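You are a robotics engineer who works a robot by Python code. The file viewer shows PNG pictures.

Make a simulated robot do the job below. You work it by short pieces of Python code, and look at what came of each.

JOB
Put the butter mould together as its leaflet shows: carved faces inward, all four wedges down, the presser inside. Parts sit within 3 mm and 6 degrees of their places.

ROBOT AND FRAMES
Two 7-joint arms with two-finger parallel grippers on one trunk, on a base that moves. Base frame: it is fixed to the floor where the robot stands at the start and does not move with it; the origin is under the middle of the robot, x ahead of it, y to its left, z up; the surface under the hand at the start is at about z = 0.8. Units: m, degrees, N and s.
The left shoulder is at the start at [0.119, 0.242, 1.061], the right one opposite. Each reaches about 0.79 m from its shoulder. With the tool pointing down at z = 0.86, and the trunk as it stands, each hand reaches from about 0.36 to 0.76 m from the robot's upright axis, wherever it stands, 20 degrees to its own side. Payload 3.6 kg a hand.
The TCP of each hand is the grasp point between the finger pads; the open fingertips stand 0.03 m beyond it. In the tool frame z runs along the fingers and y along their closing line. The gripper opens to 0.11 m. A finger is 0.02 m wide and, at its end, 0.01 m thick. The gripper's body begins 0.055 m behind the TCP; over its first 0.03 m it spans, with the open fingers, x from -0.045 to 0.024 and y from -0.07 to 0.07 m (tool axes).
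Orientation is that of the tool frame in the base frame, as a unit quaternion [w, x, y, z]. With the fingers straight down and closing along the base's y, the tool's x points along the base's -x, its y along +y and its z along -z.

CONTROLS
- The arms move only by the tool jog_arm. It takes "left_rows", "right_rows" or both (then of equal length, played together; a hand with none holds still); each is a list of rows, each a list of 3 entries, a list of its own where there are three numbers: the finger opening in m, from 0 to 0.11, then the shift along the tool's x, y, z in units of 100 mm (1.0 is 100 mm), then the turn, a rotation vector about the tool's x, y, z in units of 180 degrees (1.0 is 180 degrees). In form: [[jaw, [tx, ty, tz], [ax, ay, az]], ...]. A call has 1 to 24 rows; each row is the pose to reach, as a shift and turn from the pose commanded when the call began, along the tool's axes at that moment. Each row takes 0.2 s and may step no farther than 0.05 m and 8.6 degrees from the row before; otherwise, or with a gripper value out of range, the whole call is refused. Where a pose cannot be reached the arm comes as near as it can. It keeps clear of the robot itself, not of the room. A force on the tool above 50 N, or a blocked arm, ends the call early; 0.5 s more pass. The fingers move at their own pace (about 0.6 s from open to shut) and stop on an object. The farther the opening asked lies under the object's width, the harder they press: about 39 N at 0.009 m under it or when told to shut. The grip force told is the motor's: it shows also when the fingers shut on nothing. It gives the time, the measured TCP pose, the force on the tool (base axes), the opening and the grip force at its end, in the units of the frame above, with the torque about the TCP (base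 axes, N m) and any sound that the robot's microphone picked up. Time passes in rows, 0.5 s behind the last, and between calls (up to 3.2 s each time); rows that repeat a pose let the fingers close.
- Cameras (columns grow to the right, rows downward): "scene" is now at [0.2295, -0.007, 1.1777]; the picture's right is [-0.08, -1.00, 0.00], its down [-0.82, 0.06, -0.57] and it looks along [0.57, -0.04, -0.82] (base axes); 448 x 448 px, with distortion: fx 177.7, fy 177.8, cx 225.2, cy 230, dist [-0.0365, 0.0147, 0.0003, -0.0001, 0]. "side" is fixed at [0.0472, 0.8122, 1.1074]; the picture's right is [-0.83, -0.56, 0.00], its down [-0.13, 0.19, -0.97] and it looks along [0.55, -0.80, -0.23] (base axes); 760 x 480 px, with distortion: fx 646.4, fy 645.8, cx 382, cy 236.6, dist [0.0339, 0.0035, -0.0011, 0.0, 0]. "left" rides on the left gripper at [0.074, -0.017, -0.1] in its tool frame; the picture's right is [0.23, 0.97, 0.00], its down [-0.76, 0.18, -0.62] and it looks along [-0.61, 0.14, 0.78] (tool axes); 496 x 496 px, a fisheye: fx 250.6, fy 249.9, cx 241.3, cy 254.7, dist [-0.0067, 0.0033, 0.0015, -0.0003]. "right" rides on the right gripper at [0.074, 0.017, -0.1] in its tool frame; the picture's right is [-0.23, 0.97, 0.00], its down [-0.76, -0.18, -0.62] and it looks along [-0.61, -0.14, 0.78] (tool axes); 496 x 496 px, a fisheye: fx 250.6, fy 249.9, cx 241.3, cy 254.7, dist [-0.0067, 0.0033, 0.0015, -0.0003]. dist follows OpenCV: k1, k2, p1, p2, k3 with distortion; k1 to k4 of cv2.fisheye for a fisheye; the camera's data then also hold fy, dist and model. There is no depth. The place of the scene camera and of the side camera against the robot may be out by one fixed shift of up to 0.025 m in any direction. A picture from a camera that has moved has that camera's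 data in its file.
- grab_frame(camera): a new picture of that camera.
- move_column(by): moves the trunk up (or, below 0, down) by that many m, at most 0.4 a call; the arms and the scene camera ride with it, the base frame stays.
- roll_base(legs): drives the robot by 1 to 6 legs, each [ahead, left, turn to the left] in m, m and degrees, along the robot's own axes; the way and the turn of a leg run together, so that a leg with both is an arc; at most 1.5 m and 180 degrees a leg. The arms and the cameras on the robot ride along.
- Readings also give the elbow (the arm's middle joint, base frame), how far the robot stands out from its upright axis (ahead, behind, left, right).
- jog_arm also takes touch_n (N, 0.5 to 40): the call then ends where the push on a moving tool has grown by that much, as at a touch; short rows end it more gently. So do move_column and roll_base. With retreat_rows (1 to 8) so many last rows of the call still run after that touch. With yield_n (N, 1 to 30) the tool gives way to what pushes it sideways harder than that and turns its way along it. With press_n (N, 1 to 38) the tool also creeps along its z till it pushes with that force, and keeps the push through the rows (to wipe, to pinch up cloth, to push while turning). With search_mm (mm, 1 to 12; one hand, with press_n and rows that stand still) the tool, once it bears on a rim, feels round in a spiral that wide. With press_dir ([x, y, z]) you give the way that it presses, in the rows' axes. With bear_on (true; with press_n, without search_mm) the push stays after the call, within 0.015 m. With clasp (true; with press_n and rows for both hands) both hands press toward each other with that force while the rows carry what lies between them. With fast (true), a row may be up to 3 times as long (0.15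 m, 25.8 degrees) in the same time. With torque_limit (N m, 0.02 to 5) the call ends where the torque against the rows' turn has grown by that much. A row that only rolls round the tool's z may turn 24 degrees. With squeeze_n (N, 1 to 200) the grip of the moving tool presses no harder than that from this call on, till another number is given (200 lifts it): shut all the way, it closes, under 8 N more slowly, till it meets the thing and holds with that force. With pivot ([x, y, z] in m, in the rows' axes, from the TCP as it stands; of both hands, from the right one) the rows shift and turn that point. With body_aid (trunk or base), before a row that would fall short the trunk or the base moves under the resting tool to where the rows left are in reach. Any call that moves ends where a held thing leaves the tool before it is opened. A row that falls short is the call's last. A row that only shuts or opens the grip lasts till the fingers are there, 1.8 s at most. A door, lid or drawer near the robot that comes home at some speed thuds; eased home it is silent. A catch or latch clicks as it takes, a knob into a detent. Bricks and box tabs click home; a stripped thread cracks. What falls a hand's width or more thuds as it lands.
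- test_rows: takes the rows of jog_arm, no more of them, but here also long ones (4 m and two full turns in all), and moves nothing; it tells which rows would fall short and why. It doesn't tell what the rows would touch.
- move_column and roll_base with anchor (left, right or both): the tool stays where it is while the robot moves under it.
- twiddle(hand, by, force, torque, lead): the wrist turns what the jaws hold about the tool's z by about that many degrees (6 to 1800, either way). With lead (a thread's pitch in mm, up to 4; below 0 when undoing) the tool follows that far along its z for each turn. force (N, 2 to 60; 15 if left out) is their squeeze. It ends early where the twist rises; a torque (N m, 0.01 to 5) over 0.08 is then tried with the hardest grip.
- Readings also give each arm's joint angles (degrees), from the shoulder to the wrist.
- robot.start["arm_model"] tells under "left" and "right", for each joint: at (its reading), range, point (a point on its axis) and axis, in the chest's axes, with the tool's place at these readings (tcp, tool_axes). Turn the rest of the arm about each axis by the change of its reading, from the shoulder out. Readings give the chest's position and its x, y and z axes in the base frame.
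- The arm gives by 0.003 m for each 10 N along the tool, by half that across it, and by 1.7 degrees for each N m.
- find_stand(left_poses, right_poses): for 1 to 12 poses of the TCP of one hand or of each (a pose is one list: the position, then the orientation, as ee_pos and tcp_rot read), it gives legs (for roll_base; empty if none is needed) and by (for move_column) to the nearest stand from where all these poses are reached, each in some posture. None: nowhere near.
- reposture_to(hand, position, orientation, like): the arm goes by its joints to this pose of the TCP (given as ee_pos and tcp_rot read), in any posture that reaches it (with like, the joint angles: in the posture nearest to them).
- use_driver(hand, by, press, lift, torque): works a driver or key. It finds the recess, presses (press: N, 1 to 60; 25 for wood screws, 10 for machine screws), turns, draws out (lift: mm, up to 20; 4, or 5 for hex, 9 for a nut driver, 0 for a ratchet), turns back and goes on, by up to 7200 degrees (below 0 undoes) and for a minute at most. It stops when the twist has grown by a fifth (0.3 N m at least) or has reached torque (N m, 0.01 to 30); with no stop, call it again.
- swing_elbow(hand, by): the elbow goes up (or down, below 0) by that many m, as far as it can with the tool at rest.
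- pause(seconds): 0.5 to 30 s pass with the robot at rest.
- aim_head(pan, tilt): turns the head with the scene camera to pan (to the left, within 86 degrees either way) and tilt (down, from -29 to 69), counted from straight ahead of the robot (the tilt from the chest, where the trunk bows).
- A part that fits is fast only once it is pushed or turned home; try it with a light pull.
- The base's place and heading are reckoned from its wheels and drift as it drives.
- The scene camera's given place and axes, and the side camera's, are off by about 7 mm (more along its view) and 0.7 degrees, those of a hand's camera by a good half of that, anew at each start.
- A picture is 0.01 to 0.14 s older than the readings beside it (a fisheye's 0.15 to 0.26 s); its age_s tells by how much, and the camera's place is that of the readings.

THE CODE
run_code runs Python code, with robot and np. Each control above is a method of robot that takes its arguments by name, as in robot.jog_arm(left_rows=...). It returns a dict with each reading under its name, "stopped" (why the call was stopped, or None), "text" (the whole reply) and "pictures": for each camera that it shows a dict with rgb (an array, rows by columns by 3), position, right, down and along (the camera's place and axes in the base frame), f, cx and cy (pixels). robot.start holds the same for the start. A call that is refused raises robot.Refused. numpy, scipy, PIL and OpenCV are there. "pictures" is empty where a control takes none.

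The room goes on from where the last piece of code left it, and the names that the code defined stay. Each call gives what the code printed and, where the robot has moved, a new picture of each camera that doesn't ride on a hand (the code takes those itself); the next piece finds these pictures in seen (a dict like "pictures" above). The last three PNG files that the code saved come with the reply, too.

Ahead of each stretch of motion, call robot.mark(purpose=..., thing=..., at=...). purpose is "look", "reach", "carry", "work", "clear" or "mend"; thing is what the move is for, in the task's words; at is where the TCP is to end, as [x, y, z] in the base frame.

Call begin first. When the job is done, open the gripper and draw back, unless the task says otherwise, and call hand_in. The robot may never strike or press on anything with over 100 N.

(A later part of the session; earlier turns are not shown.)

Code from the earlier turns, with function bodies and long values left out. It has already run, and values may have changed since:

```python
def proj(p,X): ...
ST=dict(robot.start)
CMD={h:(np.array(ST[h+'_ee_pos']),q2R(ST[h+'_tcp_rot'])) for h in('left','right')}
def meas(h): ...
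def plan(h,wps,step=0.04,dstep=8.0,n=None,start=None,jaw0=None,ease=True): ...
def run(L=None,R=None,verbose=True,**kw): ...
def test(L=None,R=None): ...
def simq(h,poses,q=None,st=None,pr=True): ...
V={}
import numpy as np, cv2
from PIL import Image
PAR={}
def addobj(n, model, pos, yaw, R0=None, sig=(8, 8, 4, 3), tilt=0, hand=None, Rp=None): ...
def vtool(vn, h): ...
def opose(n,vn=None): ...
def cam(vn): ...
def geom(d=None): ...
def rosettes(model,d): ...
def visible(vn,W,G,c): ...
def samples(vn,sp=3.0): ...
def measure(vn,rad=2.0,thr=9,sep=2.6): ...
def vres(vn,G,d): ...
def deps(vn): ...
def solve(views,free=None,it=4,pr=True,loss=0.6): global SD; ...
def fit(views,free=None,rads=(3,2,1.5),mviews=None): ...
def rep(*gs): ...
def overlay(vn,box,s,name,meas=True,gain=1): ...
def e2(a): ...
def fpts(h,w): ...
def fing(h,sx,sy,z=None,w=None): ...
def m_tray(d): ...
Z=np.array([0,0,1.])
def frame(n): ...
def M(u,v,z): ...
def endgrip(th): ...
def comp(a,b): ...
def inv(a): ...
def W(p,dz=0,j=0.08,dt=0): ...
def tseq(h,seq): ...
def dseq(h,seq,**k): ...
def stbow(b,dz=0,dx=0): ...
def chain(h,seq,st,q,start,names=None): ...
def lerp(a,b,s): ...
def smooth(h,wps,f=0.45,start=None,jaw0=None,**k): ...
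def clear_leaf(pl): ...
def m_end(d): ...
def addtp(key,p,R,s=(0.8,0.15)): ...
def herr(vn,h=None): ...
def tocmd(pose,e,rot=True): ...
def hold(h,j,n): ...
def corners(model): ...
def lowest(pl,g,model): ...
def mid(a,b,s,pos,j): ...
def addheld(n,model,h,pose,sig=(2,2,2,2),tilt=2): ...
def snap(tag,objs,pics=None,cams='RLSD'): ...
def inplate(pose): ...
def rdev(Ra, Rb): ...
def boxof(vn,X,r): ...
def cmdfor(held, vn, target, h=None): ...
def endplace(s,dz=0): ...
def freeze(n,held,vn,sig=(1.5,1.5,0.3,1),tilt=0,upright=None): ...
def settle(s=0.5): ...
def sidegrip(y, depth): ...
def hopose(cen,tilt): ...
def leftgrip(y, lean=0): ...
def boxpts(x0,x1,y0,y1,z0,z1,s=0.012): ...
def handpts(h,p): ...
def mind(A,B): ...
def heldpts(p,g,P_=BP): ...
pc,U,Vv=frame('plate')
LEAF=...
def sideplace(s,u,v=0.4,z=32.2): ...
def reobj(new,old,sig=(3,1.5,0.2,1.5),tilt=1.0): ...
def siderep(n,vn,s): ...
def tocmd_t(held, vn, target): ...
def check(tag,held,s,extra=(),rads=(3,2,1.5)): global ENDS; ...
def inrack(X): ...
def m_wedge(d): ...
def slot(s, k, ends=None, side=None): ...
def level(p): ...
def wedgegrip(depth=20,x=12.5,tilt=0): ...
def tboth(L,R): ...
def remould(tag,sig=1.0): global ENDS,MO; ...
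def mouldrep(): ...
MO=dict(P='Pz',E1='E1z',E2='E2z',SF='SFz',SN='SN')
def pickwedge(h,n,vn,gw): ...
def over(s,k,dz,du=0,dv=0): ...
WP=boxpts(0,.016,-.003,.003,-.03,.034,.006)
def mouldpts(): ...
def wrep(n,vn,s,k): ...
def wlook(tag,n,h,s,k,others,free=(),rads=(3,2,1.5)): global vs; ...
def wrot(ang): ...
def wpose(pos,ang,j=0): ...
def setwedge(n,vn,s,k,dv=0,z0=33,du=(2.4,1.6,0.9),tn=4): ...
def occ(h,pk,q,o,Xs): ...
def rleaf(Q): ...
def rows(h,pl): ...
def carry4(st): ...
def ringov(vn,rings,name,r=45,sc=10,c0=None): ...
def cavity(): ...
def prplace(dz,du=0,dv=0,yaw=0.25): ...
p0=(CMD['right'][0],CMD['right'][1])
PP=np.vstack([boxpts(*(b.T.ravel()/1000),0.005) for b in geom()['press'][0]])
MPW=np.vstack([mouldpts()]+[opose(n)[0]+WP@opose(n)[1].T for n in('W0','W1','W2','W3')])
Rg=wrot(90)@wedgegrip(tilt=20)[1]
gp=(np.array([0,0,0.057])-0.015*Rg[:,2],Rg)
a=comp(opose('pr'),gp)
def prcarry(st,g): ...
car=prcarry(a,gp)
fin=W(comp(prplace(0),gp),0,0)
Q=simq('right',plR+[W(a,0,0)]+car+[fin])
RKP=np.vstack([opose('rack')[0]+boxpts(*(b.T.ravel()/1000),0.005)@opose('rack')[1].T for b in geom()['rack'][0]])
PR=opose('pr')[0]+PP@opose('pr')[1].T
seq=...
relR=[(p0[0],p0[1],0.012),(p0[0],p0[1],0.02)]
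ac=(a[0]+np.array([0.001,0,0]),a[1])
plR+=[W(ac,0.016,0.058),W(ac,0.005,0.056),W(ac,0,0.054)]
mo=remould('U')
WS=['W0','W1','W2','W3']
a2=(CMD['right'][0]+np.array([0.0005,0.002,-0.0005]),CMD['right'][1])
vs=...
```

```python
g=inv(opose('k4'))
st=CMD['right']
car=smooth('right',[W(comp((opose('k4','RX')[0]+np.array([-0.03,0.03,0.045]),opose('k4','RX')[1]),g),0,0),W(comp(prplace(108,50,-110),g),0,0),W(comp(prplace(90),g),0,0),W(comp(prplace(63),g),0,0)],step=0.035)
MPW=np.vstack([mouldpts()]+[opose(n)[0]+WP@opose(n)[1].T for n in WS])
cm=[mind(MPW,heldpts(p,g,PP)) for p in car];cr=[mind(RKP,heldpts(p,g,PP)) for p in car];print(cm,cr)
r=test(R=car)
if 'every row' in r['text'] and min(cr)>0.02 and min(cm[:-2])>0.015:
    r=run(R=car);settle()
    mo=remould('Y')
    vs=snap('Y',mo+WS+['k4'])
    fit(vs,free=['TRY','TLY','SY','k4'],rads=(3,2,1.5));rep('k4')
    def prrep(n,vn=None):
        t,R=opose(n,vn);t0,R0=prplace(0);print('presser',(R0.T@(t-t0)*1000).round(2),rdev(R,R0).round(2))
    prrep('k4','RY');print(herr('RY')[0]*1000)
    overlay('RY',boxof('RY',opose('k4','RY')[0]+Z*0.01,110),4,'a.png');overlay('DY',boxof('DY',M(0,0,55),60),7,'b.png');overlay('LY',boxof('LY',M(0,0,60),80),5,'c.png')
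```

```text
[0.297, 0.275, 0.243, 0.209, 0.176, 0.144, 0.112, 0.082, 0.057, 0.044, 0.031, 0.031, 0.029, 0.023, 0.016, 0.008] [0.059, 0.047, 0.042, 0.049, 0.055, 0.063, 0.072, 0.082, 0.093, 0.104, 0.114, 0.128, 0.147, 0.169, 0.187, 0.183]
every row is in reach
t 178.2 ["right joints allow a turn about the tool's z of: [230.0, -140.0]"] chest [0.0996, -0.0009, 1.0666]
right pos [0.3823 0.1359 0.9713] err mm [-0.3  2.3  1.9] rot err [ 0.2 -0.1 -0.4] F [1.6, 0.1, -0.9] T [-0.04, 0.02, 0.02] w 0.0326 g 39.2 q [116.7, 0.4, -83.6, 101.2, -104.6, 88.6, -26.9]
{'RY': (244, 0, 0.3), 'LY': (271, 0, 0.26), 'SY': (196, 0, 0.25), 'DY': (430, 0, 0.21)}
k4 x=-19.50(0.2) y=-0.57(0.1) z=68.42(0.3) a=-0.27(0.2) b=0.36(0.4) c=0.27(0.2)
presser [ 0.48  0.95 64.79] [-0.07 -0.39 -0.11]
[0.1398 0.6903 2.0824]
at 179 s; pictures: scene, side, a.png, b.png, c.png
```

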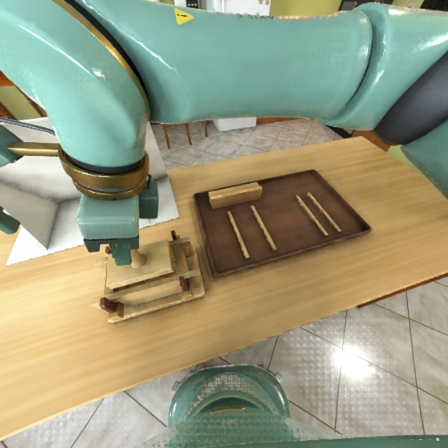

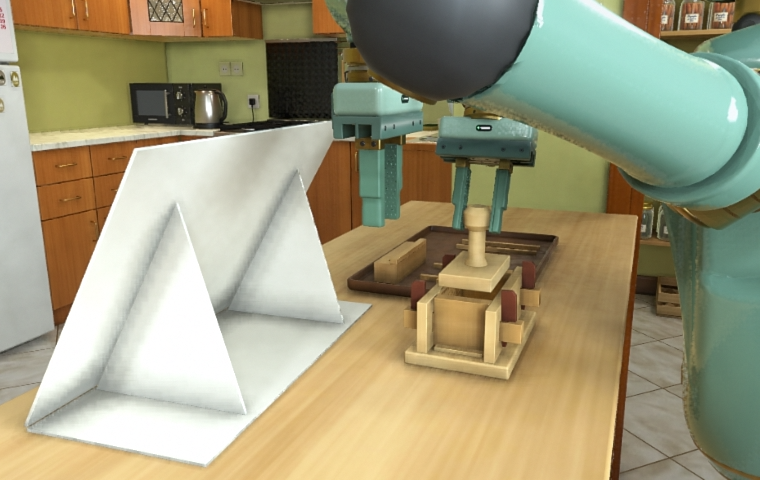

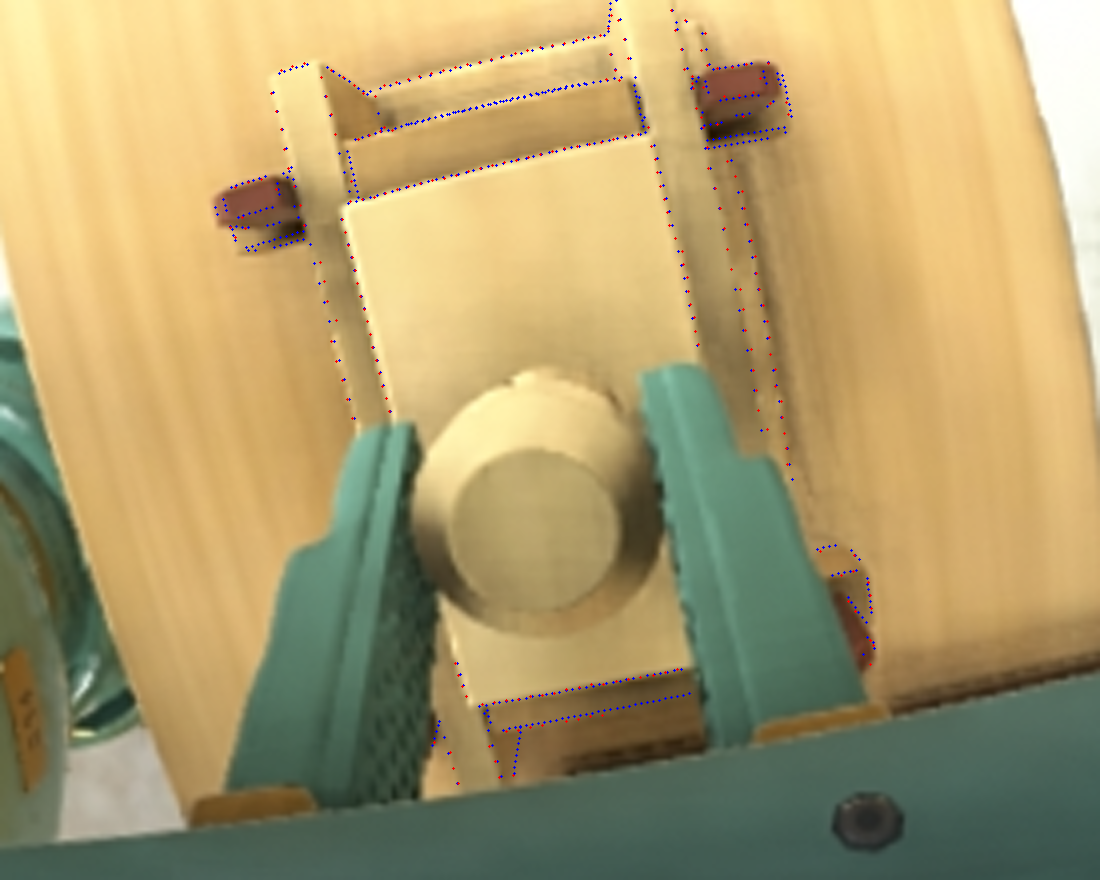

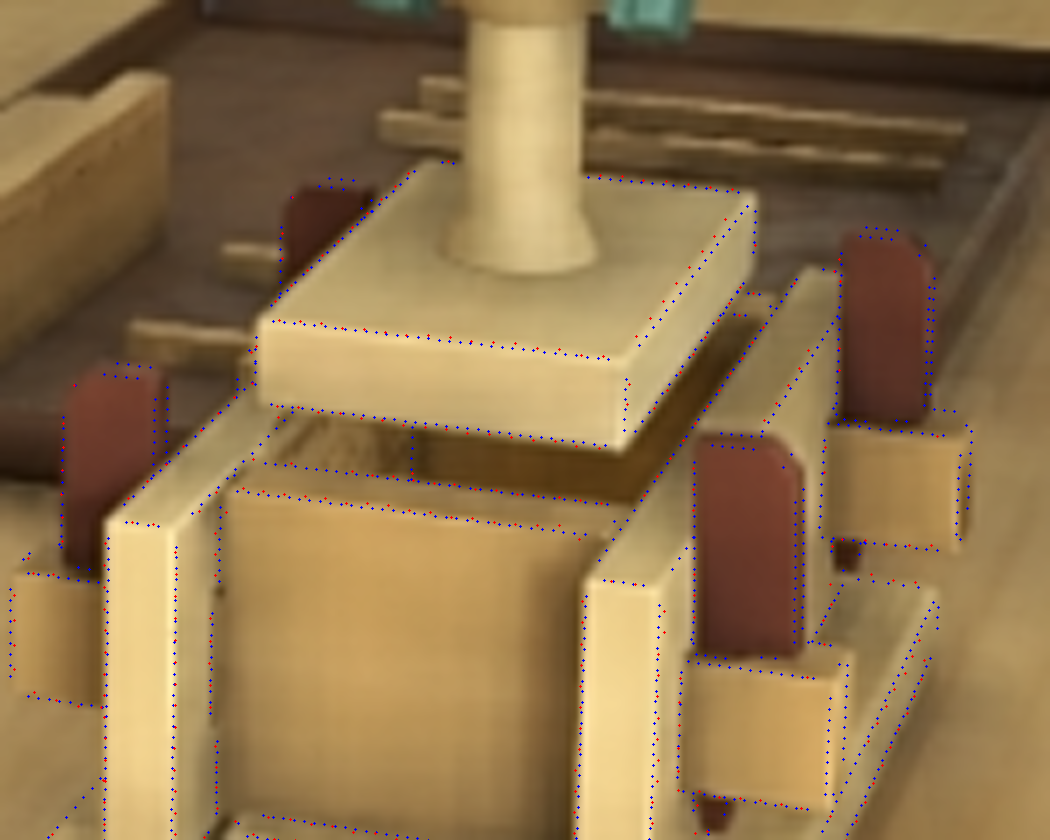

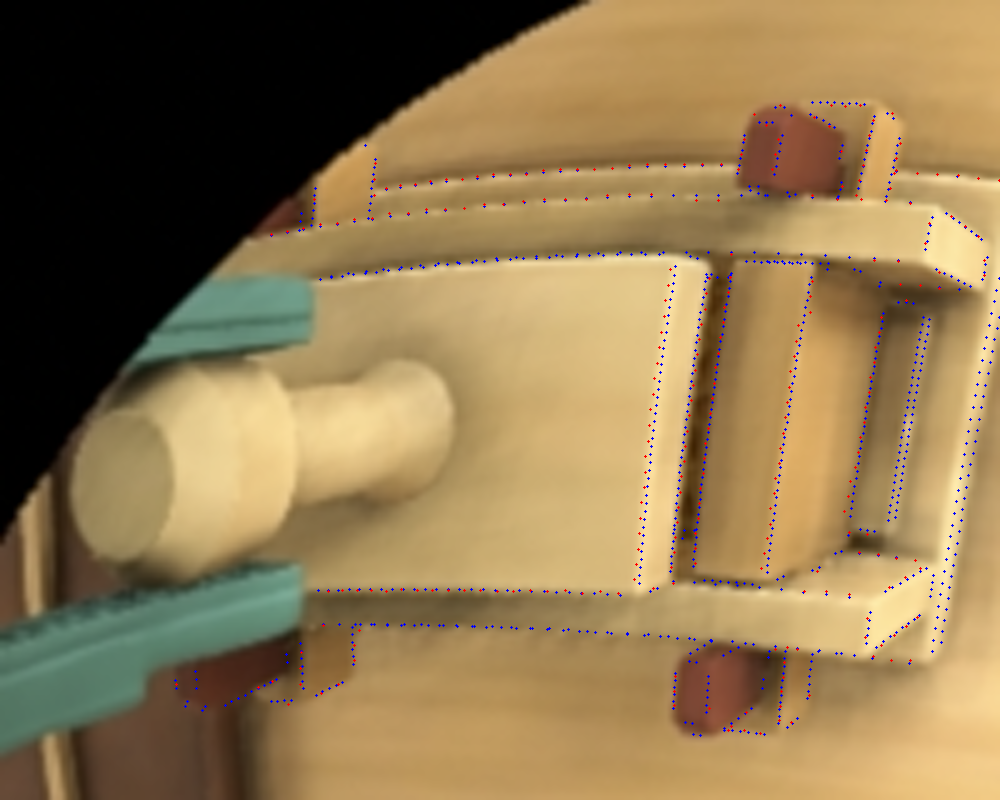

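```python
p1=cmdfor('k4','RY',prplace(59,0,0.1));p2=cmdfor('k4','RY',prplace(45,0,0.1));p3=cmdfor('k4','RY',prplace(-2.5,0,0.1))
pl=plan('right',[W(p1,0,0)],step=0.003,dstep=1,ease=False)+plan('right',[W(p2,0,0)],step=0.0035,start=p1,ease=False)+plan('right',[W(p3,0,0)],step=0.0045,start=p2,ease=False)
print(len(pl))
robot.mark(purpose='work',thing='presser',at=[float(x) for x in comp(prplace(0),g)[0]])
r=run(R=pl,touch_n=4);r=settle();print('mean',r['right_mean force'],'above aim',(meas('right')[0]-p3[0])*1000)
mo=remould('Z')
vs=snap('Z',mo+WS+['k4'])
fit(vs,free=['TRZ','TLZ','SZ','k4']+mo,rads=(3,2,1.5));rep('k4');mouldrep()
prrep('k4','RZ');print(herr('RZ')[0]*1000)
overlay('RZ',boxof('RZ',opose('k4','RZ')[0]+Z*0.01,130),3,'a.png');overlay('DZ',boxof('DZ',M(0,0,55),60),7,'b.png');overlay('LZ',boxof('LZ',M(0,0,60),80),5,'c.png')
```

```text
17
STOPPED stopped in row 17 (right hand): the force on the tool changed by as much as was asked; the commanded pose now lies on the row's line, as far along as the tool got
t 182.8 ["right joints allow a turn about the tool's z of: [230.0, -150.0]", "stopped in row 17 (right hand): the force on the tool changed by as much as was asked; the commanded pose now lies on the row's line, as far along as the tool got"] chest [0.0994, -0.0009, 1.0666]
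right pos [0.3819 0.1319 0.9074] err mm [0. 0. 0.] rot err [0. 0. 0.] F [-0.2, 0.7, -1.1] T [-0.01, 0.01, -0.04] w 0.0326 g 38.7 q [110.3, 1.0, -89.3, 103.5, -109.5, 82.9, -24.1]
mean [-0.27, -0.23, -1.01] above aim [-0.9209 -0.6804  5.3437]
{'RZ': (342, 1, 0.23), 'LZ': (267, 0, 0.23), 'SZ': (172, 0, 0.17), 'DZ': (379, 0, 0.19)}
k4 x=-20.00(1.2) y=-0.23(0.3) z=67.90(1.0) a=-0.08(0.9) b=0.64(2.3) c=-0.65(1.2)
plate [ 1.62  0.54 -0.01] 12.72
  E1 [ 0.91 63.16 32.2 ] [-0.15 -0.01 -0.02]
  E2 [  1.14 -62.97  32.26] [0.24 0.19 0.92]
  SF [39.36  0.22 32.15] [ 0.02 -0.21  0.24]
  SN [-37.2   -0.33  32.09] [ 0.06 -0.31  0.34]
presser [ 0.6  -1.37  1.18] [-0.71  0.41  0.02]
[1.7718 0.3361 0.0885]
at 183 s; pictures: scene, side, a.png, b.png, c.png
```

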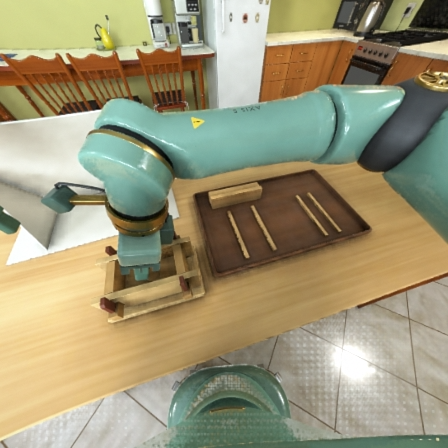

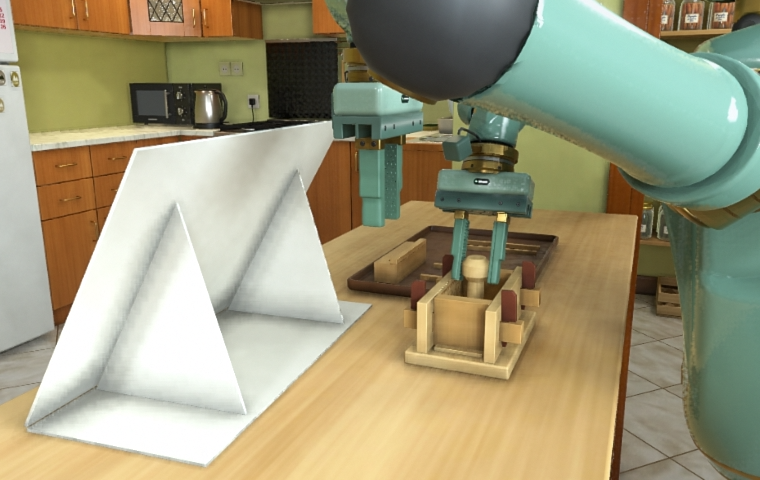

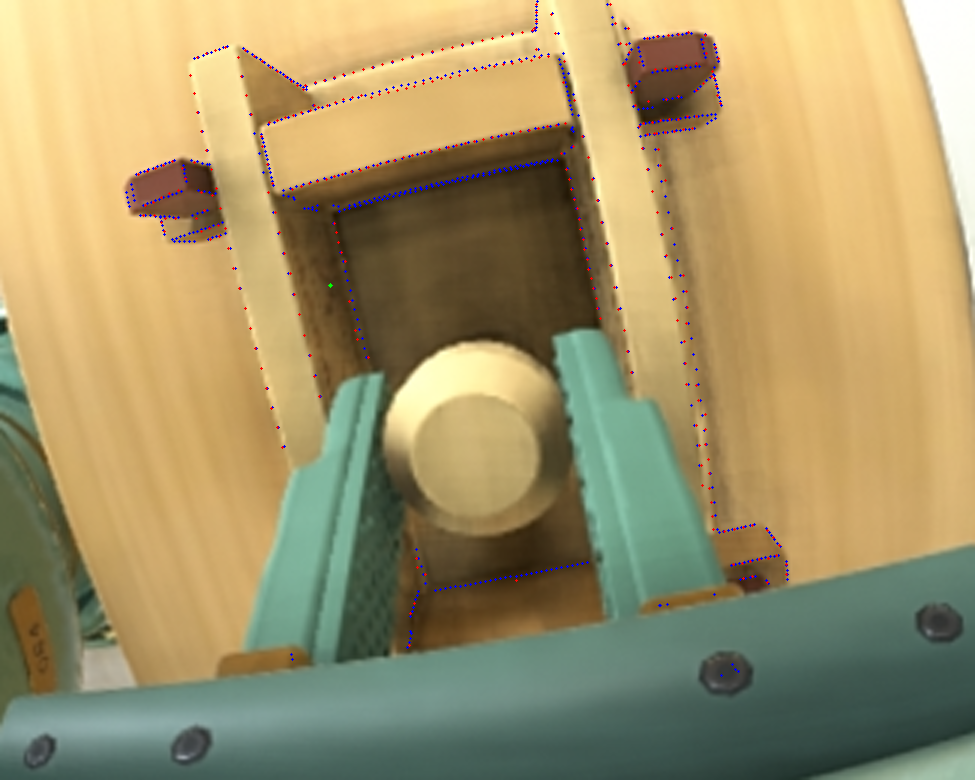

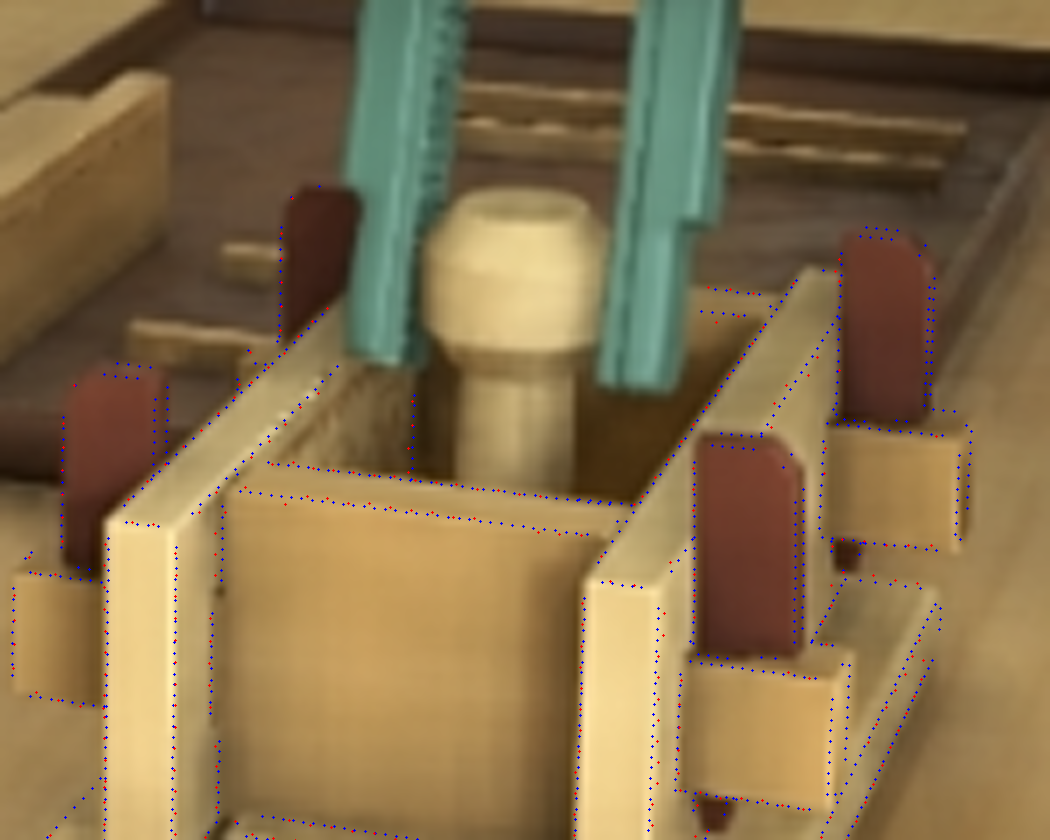

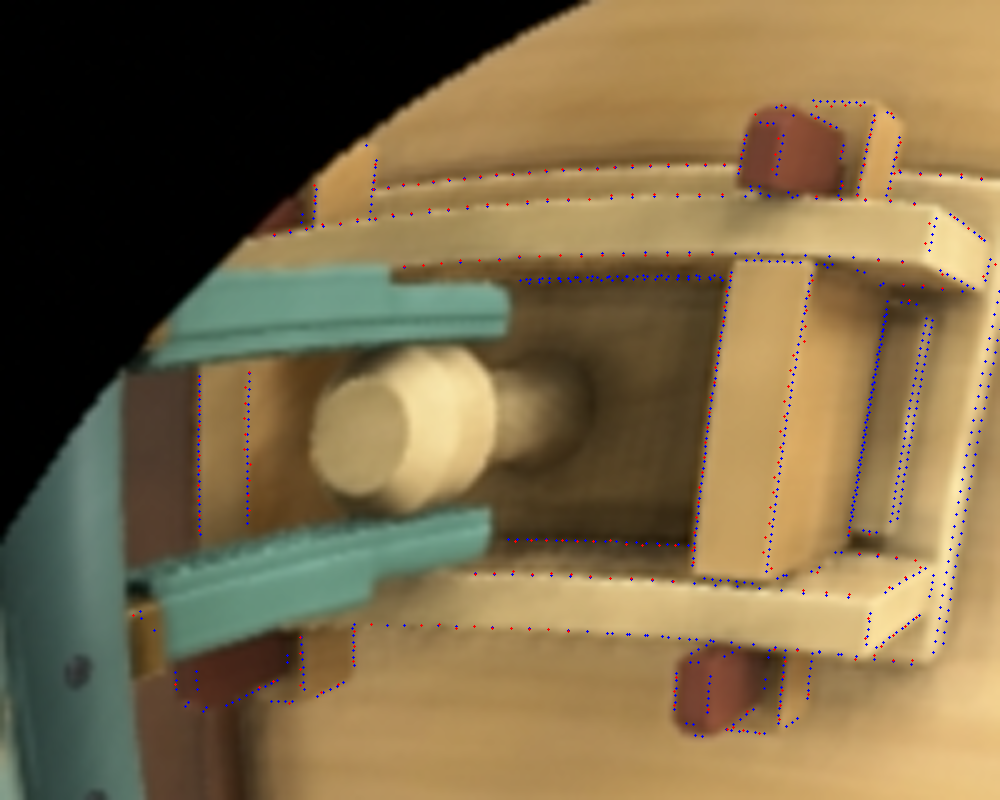

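```python
for vn in('RY','RZ'):
    im=V[vn]['rgb'].astype(float)
A_=V['RY']['rgb'].astype(np.float32).mean(2);B_=V['RZ']['rgb'].astype(np.float32).mean(2)
kc=proj(cam('RZ'),opose('k4','RZ')[0]+Z*0.072)[0];print(kc)
x,y=int(kc[0]),int(kc[1])
Image.fromarray(np.hstack([cv2.resize(V[v]['rgb'][y-45:y+45,x-45:x+45].astype(np.uint8),None,fx=7,fy=7,interpolation=cv2.INTER_CUBIC) for v in('RY','RZ')])).save('a.png')
for kk,vv in dict(x=-19.5,y=-0.57,z=68.42,a=-0.27,b=0.36,c=0.27).items(): PAR['k4.'+kk]=vv
prrep('k4','RZ');tP,RP=opose(MO['P']);print('rel plate',RP.T@(opose('k4','RZ')[0]-tP)*1000)
rings=[(17,50),(17,64),(10,72),(13,0)]
ringov('LZ',rings,'b.png',45,10,opose('k4','RZ')[0]+0);
def ringov2(vn,rings,name,r,sc,pose):
    t,R=pose
    box=boxof(vn,t+Z*0.055,r);x0,y0,x1,y1=box
    im=cv2.resize(V[vn]['rgb'][y0:y1,x0:x1].astype(np.uint8),None,fx=sc,fy=sc,interpolation=cv2.INTER_CUBIC).copy()
    th=np.linspace(0,2*np.pi,48,endpoint=False)
    for rr,zz in rings:
        X=t+np.c_[rr*np.cos(th),rr*np.sin(th),zz+0*th]/1000@R.T
        for u in proj(cam(vn),X): cv2.circle(im,(int((u[0]-x0+.5)*sc),int((u[1]-y0+.5)*sc)),1,(0,0,255),-1)
    Image.fromarray(im).save(name)
ringov2('LZ',rings,'b.png',32,14,opose('k4','RZ'));ringov2('DZ',rings,'c.png',28,16,opose('k4','RZ'))
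```

```text
[243.1149 242.6155]
presser [ 0.27 -0.73  0.86] [0.21 0.09 0.11]
rel plate [ 1.3553 -0.6318 22.4024]
at 183 s; pictures: a.png, b.png, c.png
```

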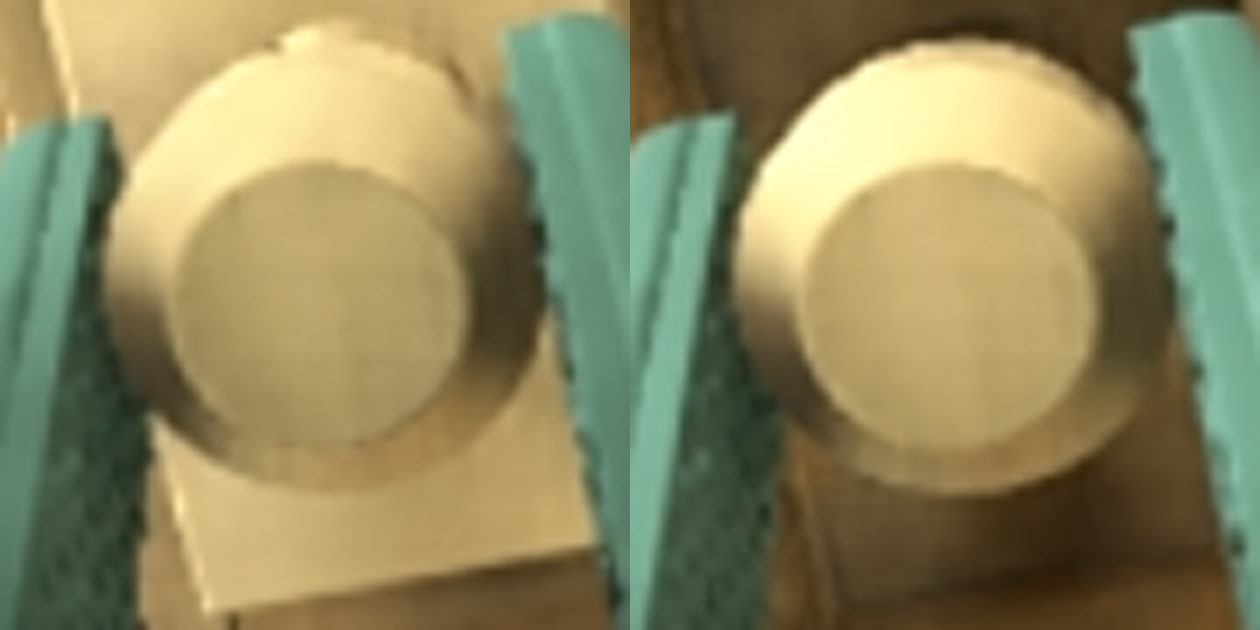

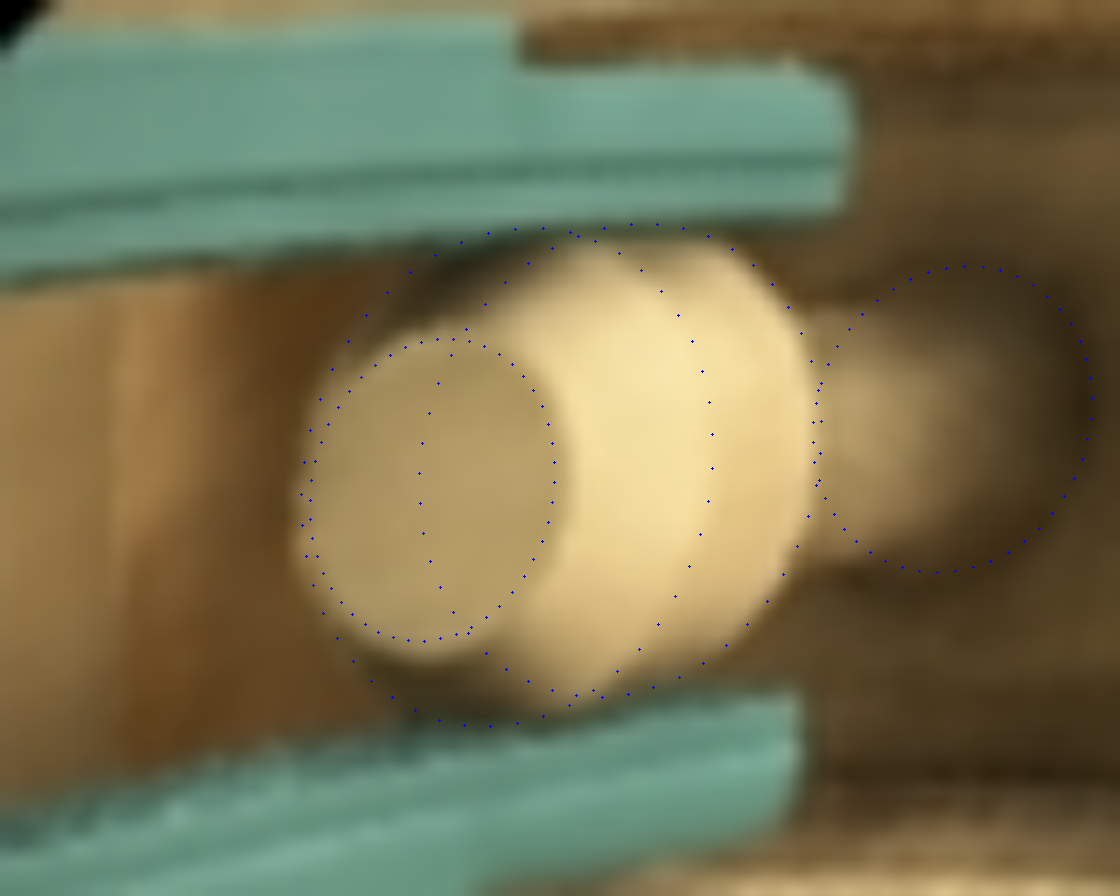

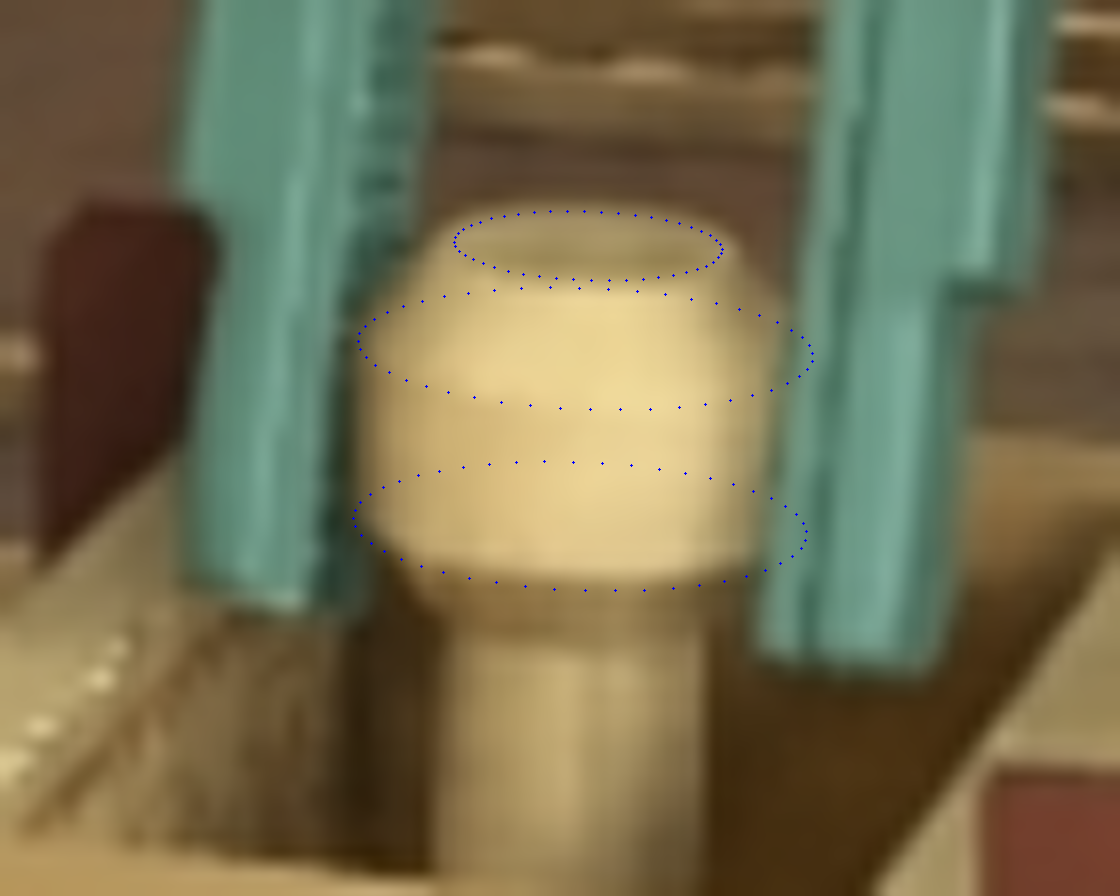

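```python
c=CMD['right'];p1=(c[0]-U*0.0008+Vv*0.0005-Z*0.001,c[1])
pk=(np.array([0.42,-0.03,1.02]),c[1],0.06)
out=smooth('right',[W(p1,0.012,0.042),W(p1,0.075,0.05),pk],start=p1,jaw0=0.042,step=0.035,f=0.4)
out=[W(p1,0.008,0.042)]+out
PRn=opose('k4','RZ')[0]+PP@opose('k4','RZ')[1].T
print([mind(PRn,handpts('right',p)) for p in out]);print(np.array([p[0] for p in out]))
r=test(R=out)
if 'every row' in r['text']:
    robot.mark(purpose='carry',thing='presser',at=[float(x) for x in p1[0]])
    r=run(R=[W(p1,0,0),W(p1,0,0)])
    robot.mark(purpose='clear',thing='presser',at=[float(x) for x in pk[0]])
    r=run(R=[W(p1,0,0.036),W(p1,0,0.042)])
    if ST['right_width']>0.039 and not r['stopped']:
        r=run(R=out);settle(1.0)
```

```text
[0.004, 0.004, 0.023, 0.047, 0.068, 0.092, 0.12, 0.151, 0.163]
[[ 0.381   0.1322  0.9144]
 [ 0.381   0.1322  0.9266]
 [ 0.3812  0.1314  0.9601]
 [ 0.3866  0.1089  0.9826]
 [ 0.394   0.0782  0.9939]
 [ 0.4016  0.0464  1.0018]
 [ 0.4093  0.0146  1.0094]
 [ 0.4169 -0.0173  1.017 ]
 [ 0.42   -0.03    1.02  ]]
every row is in reach
t 183.8 ["right joints allow a turn about the tool's z of: [230.0, -150.0]"] chest [0.0994, -0.0008, 1.0667]
right pos [0.3825 0.1331 0.9061] err mm [ 1.5  0.9 -0.3] rot err [ 0.1 -0.1 -0. ] F [0.4, 0.2, 1.0] T [0.09, 0.0, -0.03] w 0.0326 g 39.0 q [110.2, 1.0, -89.3, 103.7, -109.7, 82.7, -23.7]
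t 184.6 ["right joints allow a turn about the tool's z of: [230.0, -150.0]"] chest [0.0994, -0.0008, 1.0667]
right pos [0.3803 0.1325 0.9053] err mm [-0.7  0.3 -1.1] rot err [ 0.2 -0.4 -0.2] F [-0.6, -0.1, -1.2] T [0.04, 0.0, -0.01] w 0.0419 g 0.1 q [110.3, 0.9, -89.5, 104.0, -110.2, 82.5, -23.3]
t 187.2 ["right joints allow a turn about the tool's z of: [220.0, -120.0]"] chest [0.0994, -0.0009, 1.0667]
right pos [ 0.42   -0.0311  1.0207] err mm [ 0.  -1.1  0.7] rot err [ 0.1 -0.3  0.5] F [0.2, 0.4, 0.0] T [0.02, 0.01, 0.01] w 0.0603 g 0.1 q [120.8, 30.3, -80.0, 114.7, -95.2, 96.9, -45.3]
at 188 s; pictures: scene, side
```

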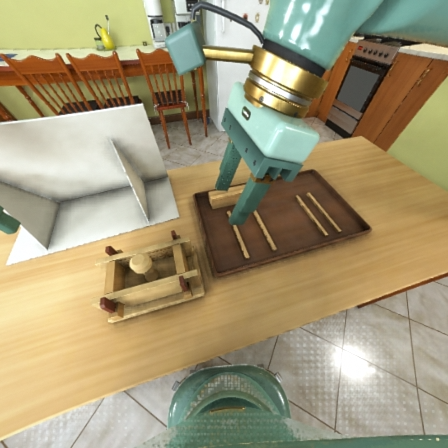

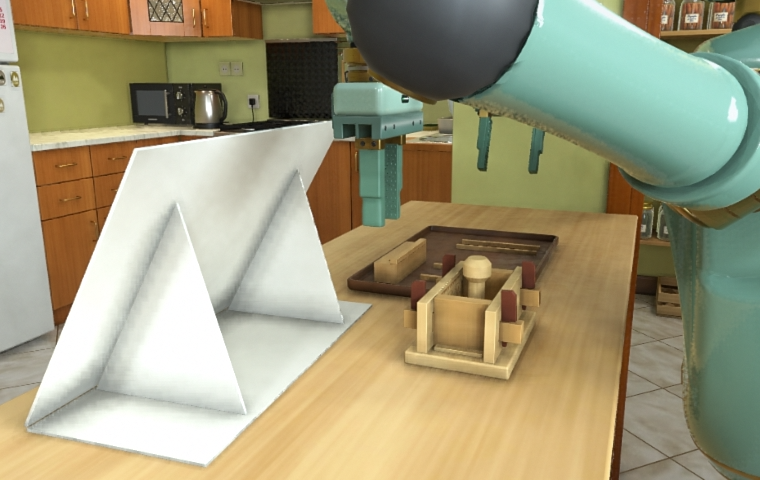

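```python
t_,R_=prplace(0)
addobj('PRS','press',t_*1000,0,R0=R_,sig=(2,2,1.5,1.5),tilt=1.5)
for n in WS:
    t_,R_=opose(n);addobj(n+'f','wedge',t_*1000,0,R0=R_,sig=(2,2,3,3),tilt=4)
WF=[n+'f' for n in WS]
mo=remould('fin',sig=1.5)
vs=snap('fin',mo+WF+['PRS','rack'])
fit(vs,free=['TRfin','TLfin','Sfin','PRS']+WF+mo,rads=(3,2,1.5))
mouldrep();rep('PRS',*WF)
tP,RP=opose(MO['P'])
for n,sk in zip(WF,((1,1),(-1,1),(1,-1),(-1,-1))): print((RP.T@(opose(n)[0]-tP)*1000).round(1),end=' ');wrep(n,None,*sk)
prrep('PRS');print('rel plate',RP.T@(opose('PRS')[0]-tP)*1000)
overlay('Rfin',boxof('Rfin',M(0,0,40),85),5,'a.png')
rings=[(17,50),(17,64),(11,72),(13,0)]
ringov2('Lfin',rings,'b.png',32,14,opose('PRS'));ringov2('Dfin',rings,'c.png',60,7,opose('PRS'))
```

```text
{'Rfin': (440, 0, 0.16), 'Lfin': (365, 0, 0.18), 'Sfin': (229, 1, 0.18), 'Dfin': (461, 0, 0.21)}
plate [ 1.7   0.48 -0.01] 12.81
  E1 [ 1.22 63.03 32.15] [-0.16  0.    0.09]
  E2 [  1.43 -63.51  32.16] [-0.12  0.08  0.9 ]
  SF [39.41  0.28 32.  ] [ 0.04 -0.18  0.34]
  SN [-37.21  -0.89  32.12] [ 0.12 -0.21  0.28]
PRS x=381.07(0.4) y=137.78(1.0) z=835.85(0.9) a=0.10(0.6) b=0.55(1.3) c=0.16(1.3)
W0f x=411.39(0.7) y=209.19(0.9) z=858.54(0.7) a=0.40(2.6) b=-0.35(1.7) c=-0.11(2.0)
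W1f x=323.89(0.4) y=188.69(0.8) z=857.54(0.5) a=-0.14(2.2) b=-0.02(1.3) c=0.56(1.1)
W2f x=439.53(0.8) y=86.79(1.2) z=857.94(2.4) a=0.12(2.9) b=0.50(2.5) c=-0.49(2.4)
W3f x=351.85(0.7) y=65.40(1.2) z=857.31(2.0) a=0.41(2.7) b=0.19(2.3) c=1.80(1.6)
[45.7 63.3 44.4] wedge origin (out,v,z) [0.51 0.32 1.27] tip [  0.74   0.32 -28.7 ] rot [ 0.01 -0.43  0.46]
[-44.1  62.7  43.4] wedge origin (out,v,z) [ 1.35 -0.42  0.28] tip [  2.72  -0.31 -29.67] rot [ 0.2   2.61 -0.44]
[ 46.  -62.3  43.8] wedge origin (out,v,z) [0.6  0.66 0.66] tip [  0.74   0.89 -29.31] rot [ 0.44 -0.27 -0.82]
[-44.2 -63.7  43.2] wedge origin (out,v,z) [1.65 0.35 0.03] tip [  2.94   0.73 -29.91] rot [0.75 2.49 0.54]
presser [-0.77  0.65  0.2 ] [0.58 0.03 0.01]
rel plate [ 0.3316  0.4055 21.7369]
at 188 s; pictures: a.png, b.png, c.png
```

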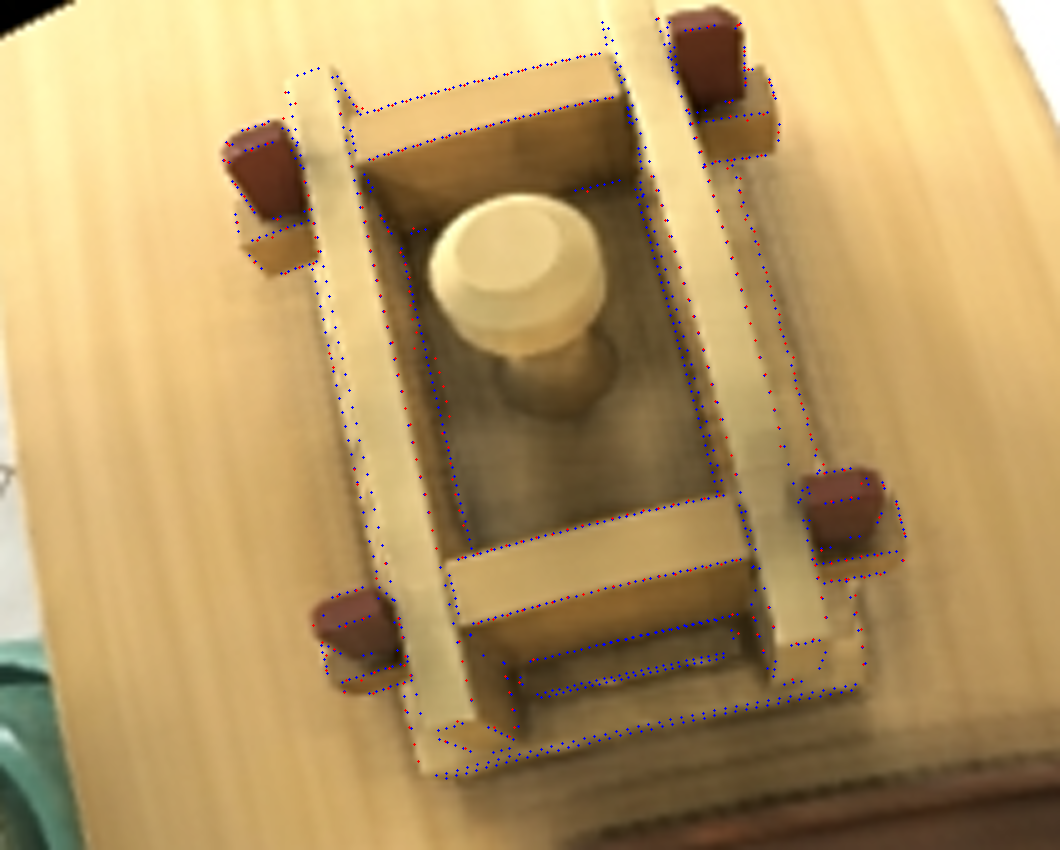

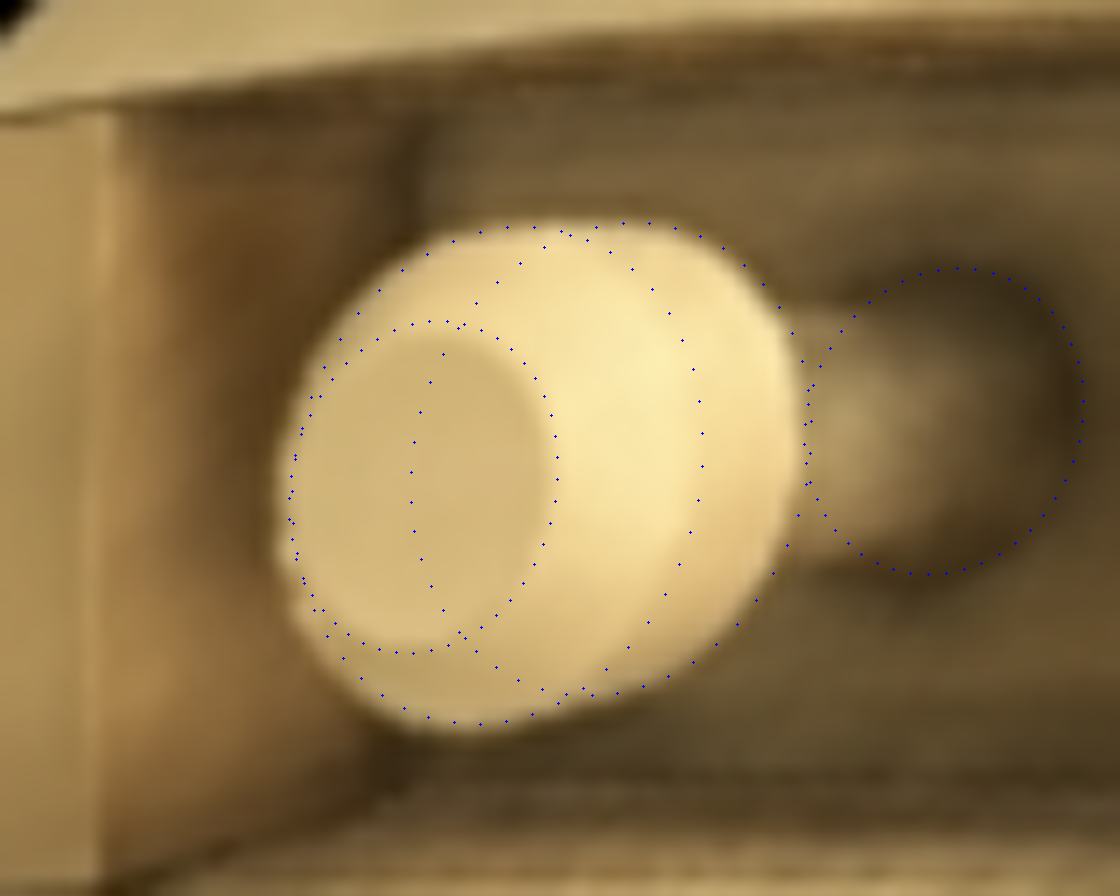

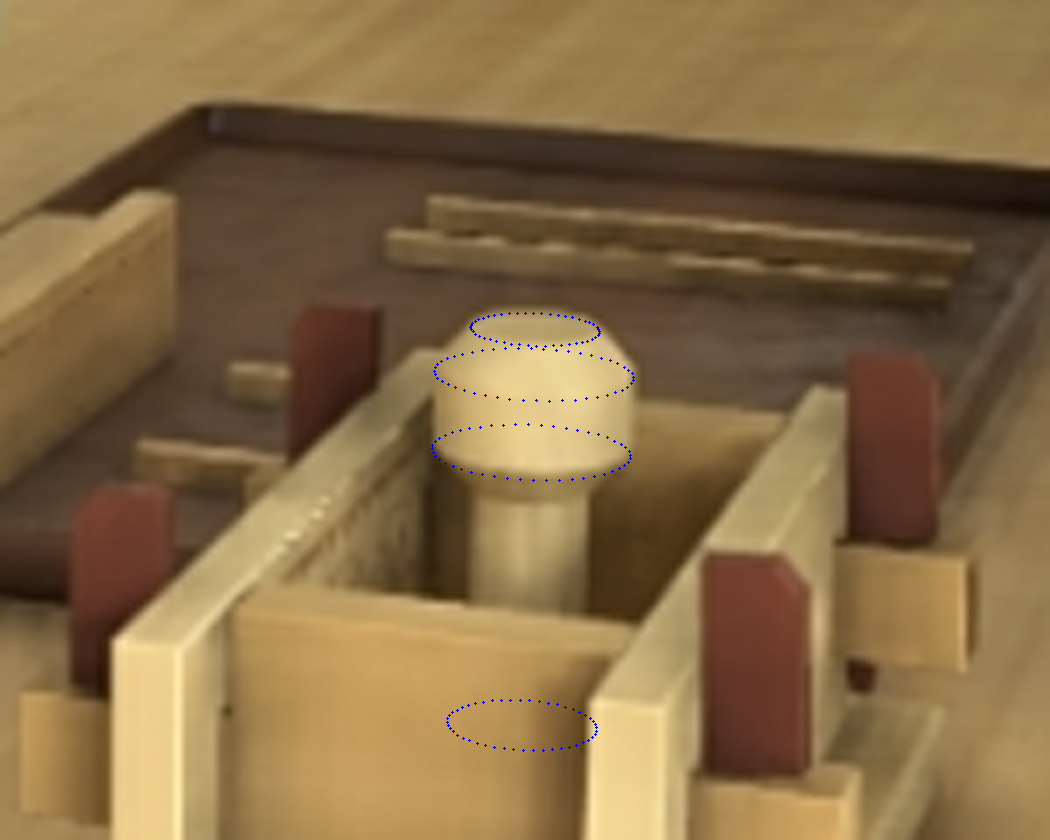

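```python
s0=robot.start['pictures']['side']['rgb'];s1=V['Dfin']['rgb'].astype(np.uint8)
Image.fromarray(np.vstack([s0[100:480],s1[100:480]])).save('a.png')
fit(['Dfin','Lfin','Sfin'],free=WF,rads=(2,1.5))
for n,sk in zip(WF,((1,1),(-1,1),(1,-1),(-1,-1))): print((RP.T@(opose(n)[0]-tP)*1000).round(1),end=' ');wrep(n,None,*sk)
overlay('Dfin',boxof('Dfin',M(0,0,40),62),7,'b.png',gain=1.2)
im=V['Rfin']['rgb'].astype(np.uint8)
tiles=[]
for n in WF:
    u=proj(cam('Rfin'),opose(n)[0]+Z*0.005)[0].astype(int);tiles.append(cv2.resize(im[u[1]-25:u[1]+25,u[0]-25:u[0]+25],None,fx=9,fy=9,interpolation=cv2.INTER_CUBIC))
Image.fromarray(np.vstack([np.hstack([tiles[1],tiles[0]]),np.hstack([tiles[3],tiles[2]])])).save('c.png')
print(ST['left_width'],ST['right_width'],ST['left_ee_pos'],ST['right_ee_pos'])
```

```text
{'Dfin': (461, 0, 0.21), 'Lfin': (367, 0, 0.18), 'Sfin': (226, 1, 0.18)}
[45.7 63.6 44.1] wedge origin (out,v,z) [0.46 0.62 0.96] tip [  0.64   1.01 -29.01] rot [ 0.75 -0.34  0.37]
[-44.2  62.8  43.5] wedge origin (out,v,z) [ 1.39 -0.34  0.34] tip [  2.85  -0.17 -29.59] rot [ 0.31  2.79 -0.37]
[ 46.  -62.1  43.9] wedge origin (out,v,z) [0.61 0.86 0.7 ] tip [  0.73   1.17 -29.27] rot [ 0.6  -0.22 -0.94]
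[-44.2 -63.9  43.5] wedge origin (out,v,z) [1.66 0.17 0.38] tip [  2.88   0.23 -29.57] rot [0.13 2.32 0.17]
Traceback (most recent call last):
  File "code103", line 9, in <module>
    u=proj(cam('Rfin'),opose(n)[0]+Z*0.005)[0].astype(int);tiles.append(cv2.resize(im[u[1]-25:u[1]+25,u[0]-25:u[0]+25],None,fx=9,fy=9,interpolation=cv2.INTER_CUBIC))
                                                                        ~~~~~~~~~~^^^^^^^^^^^^^^^^^^^^^^^^^^^^^^^^^^^^^^^^^^^^^^^^^^^^^^^^^^^^^^^^^^^^^^^^^^^^^^^^^^
cv2.error: OpenCV(4.12.0) /io/opencv/modules/imgproc/src/resize.cpp:4208: error: (-215:Assertion failed) !ssize.empty() in function 'resize'
at 188 s; pictures: a.png, b.png
```

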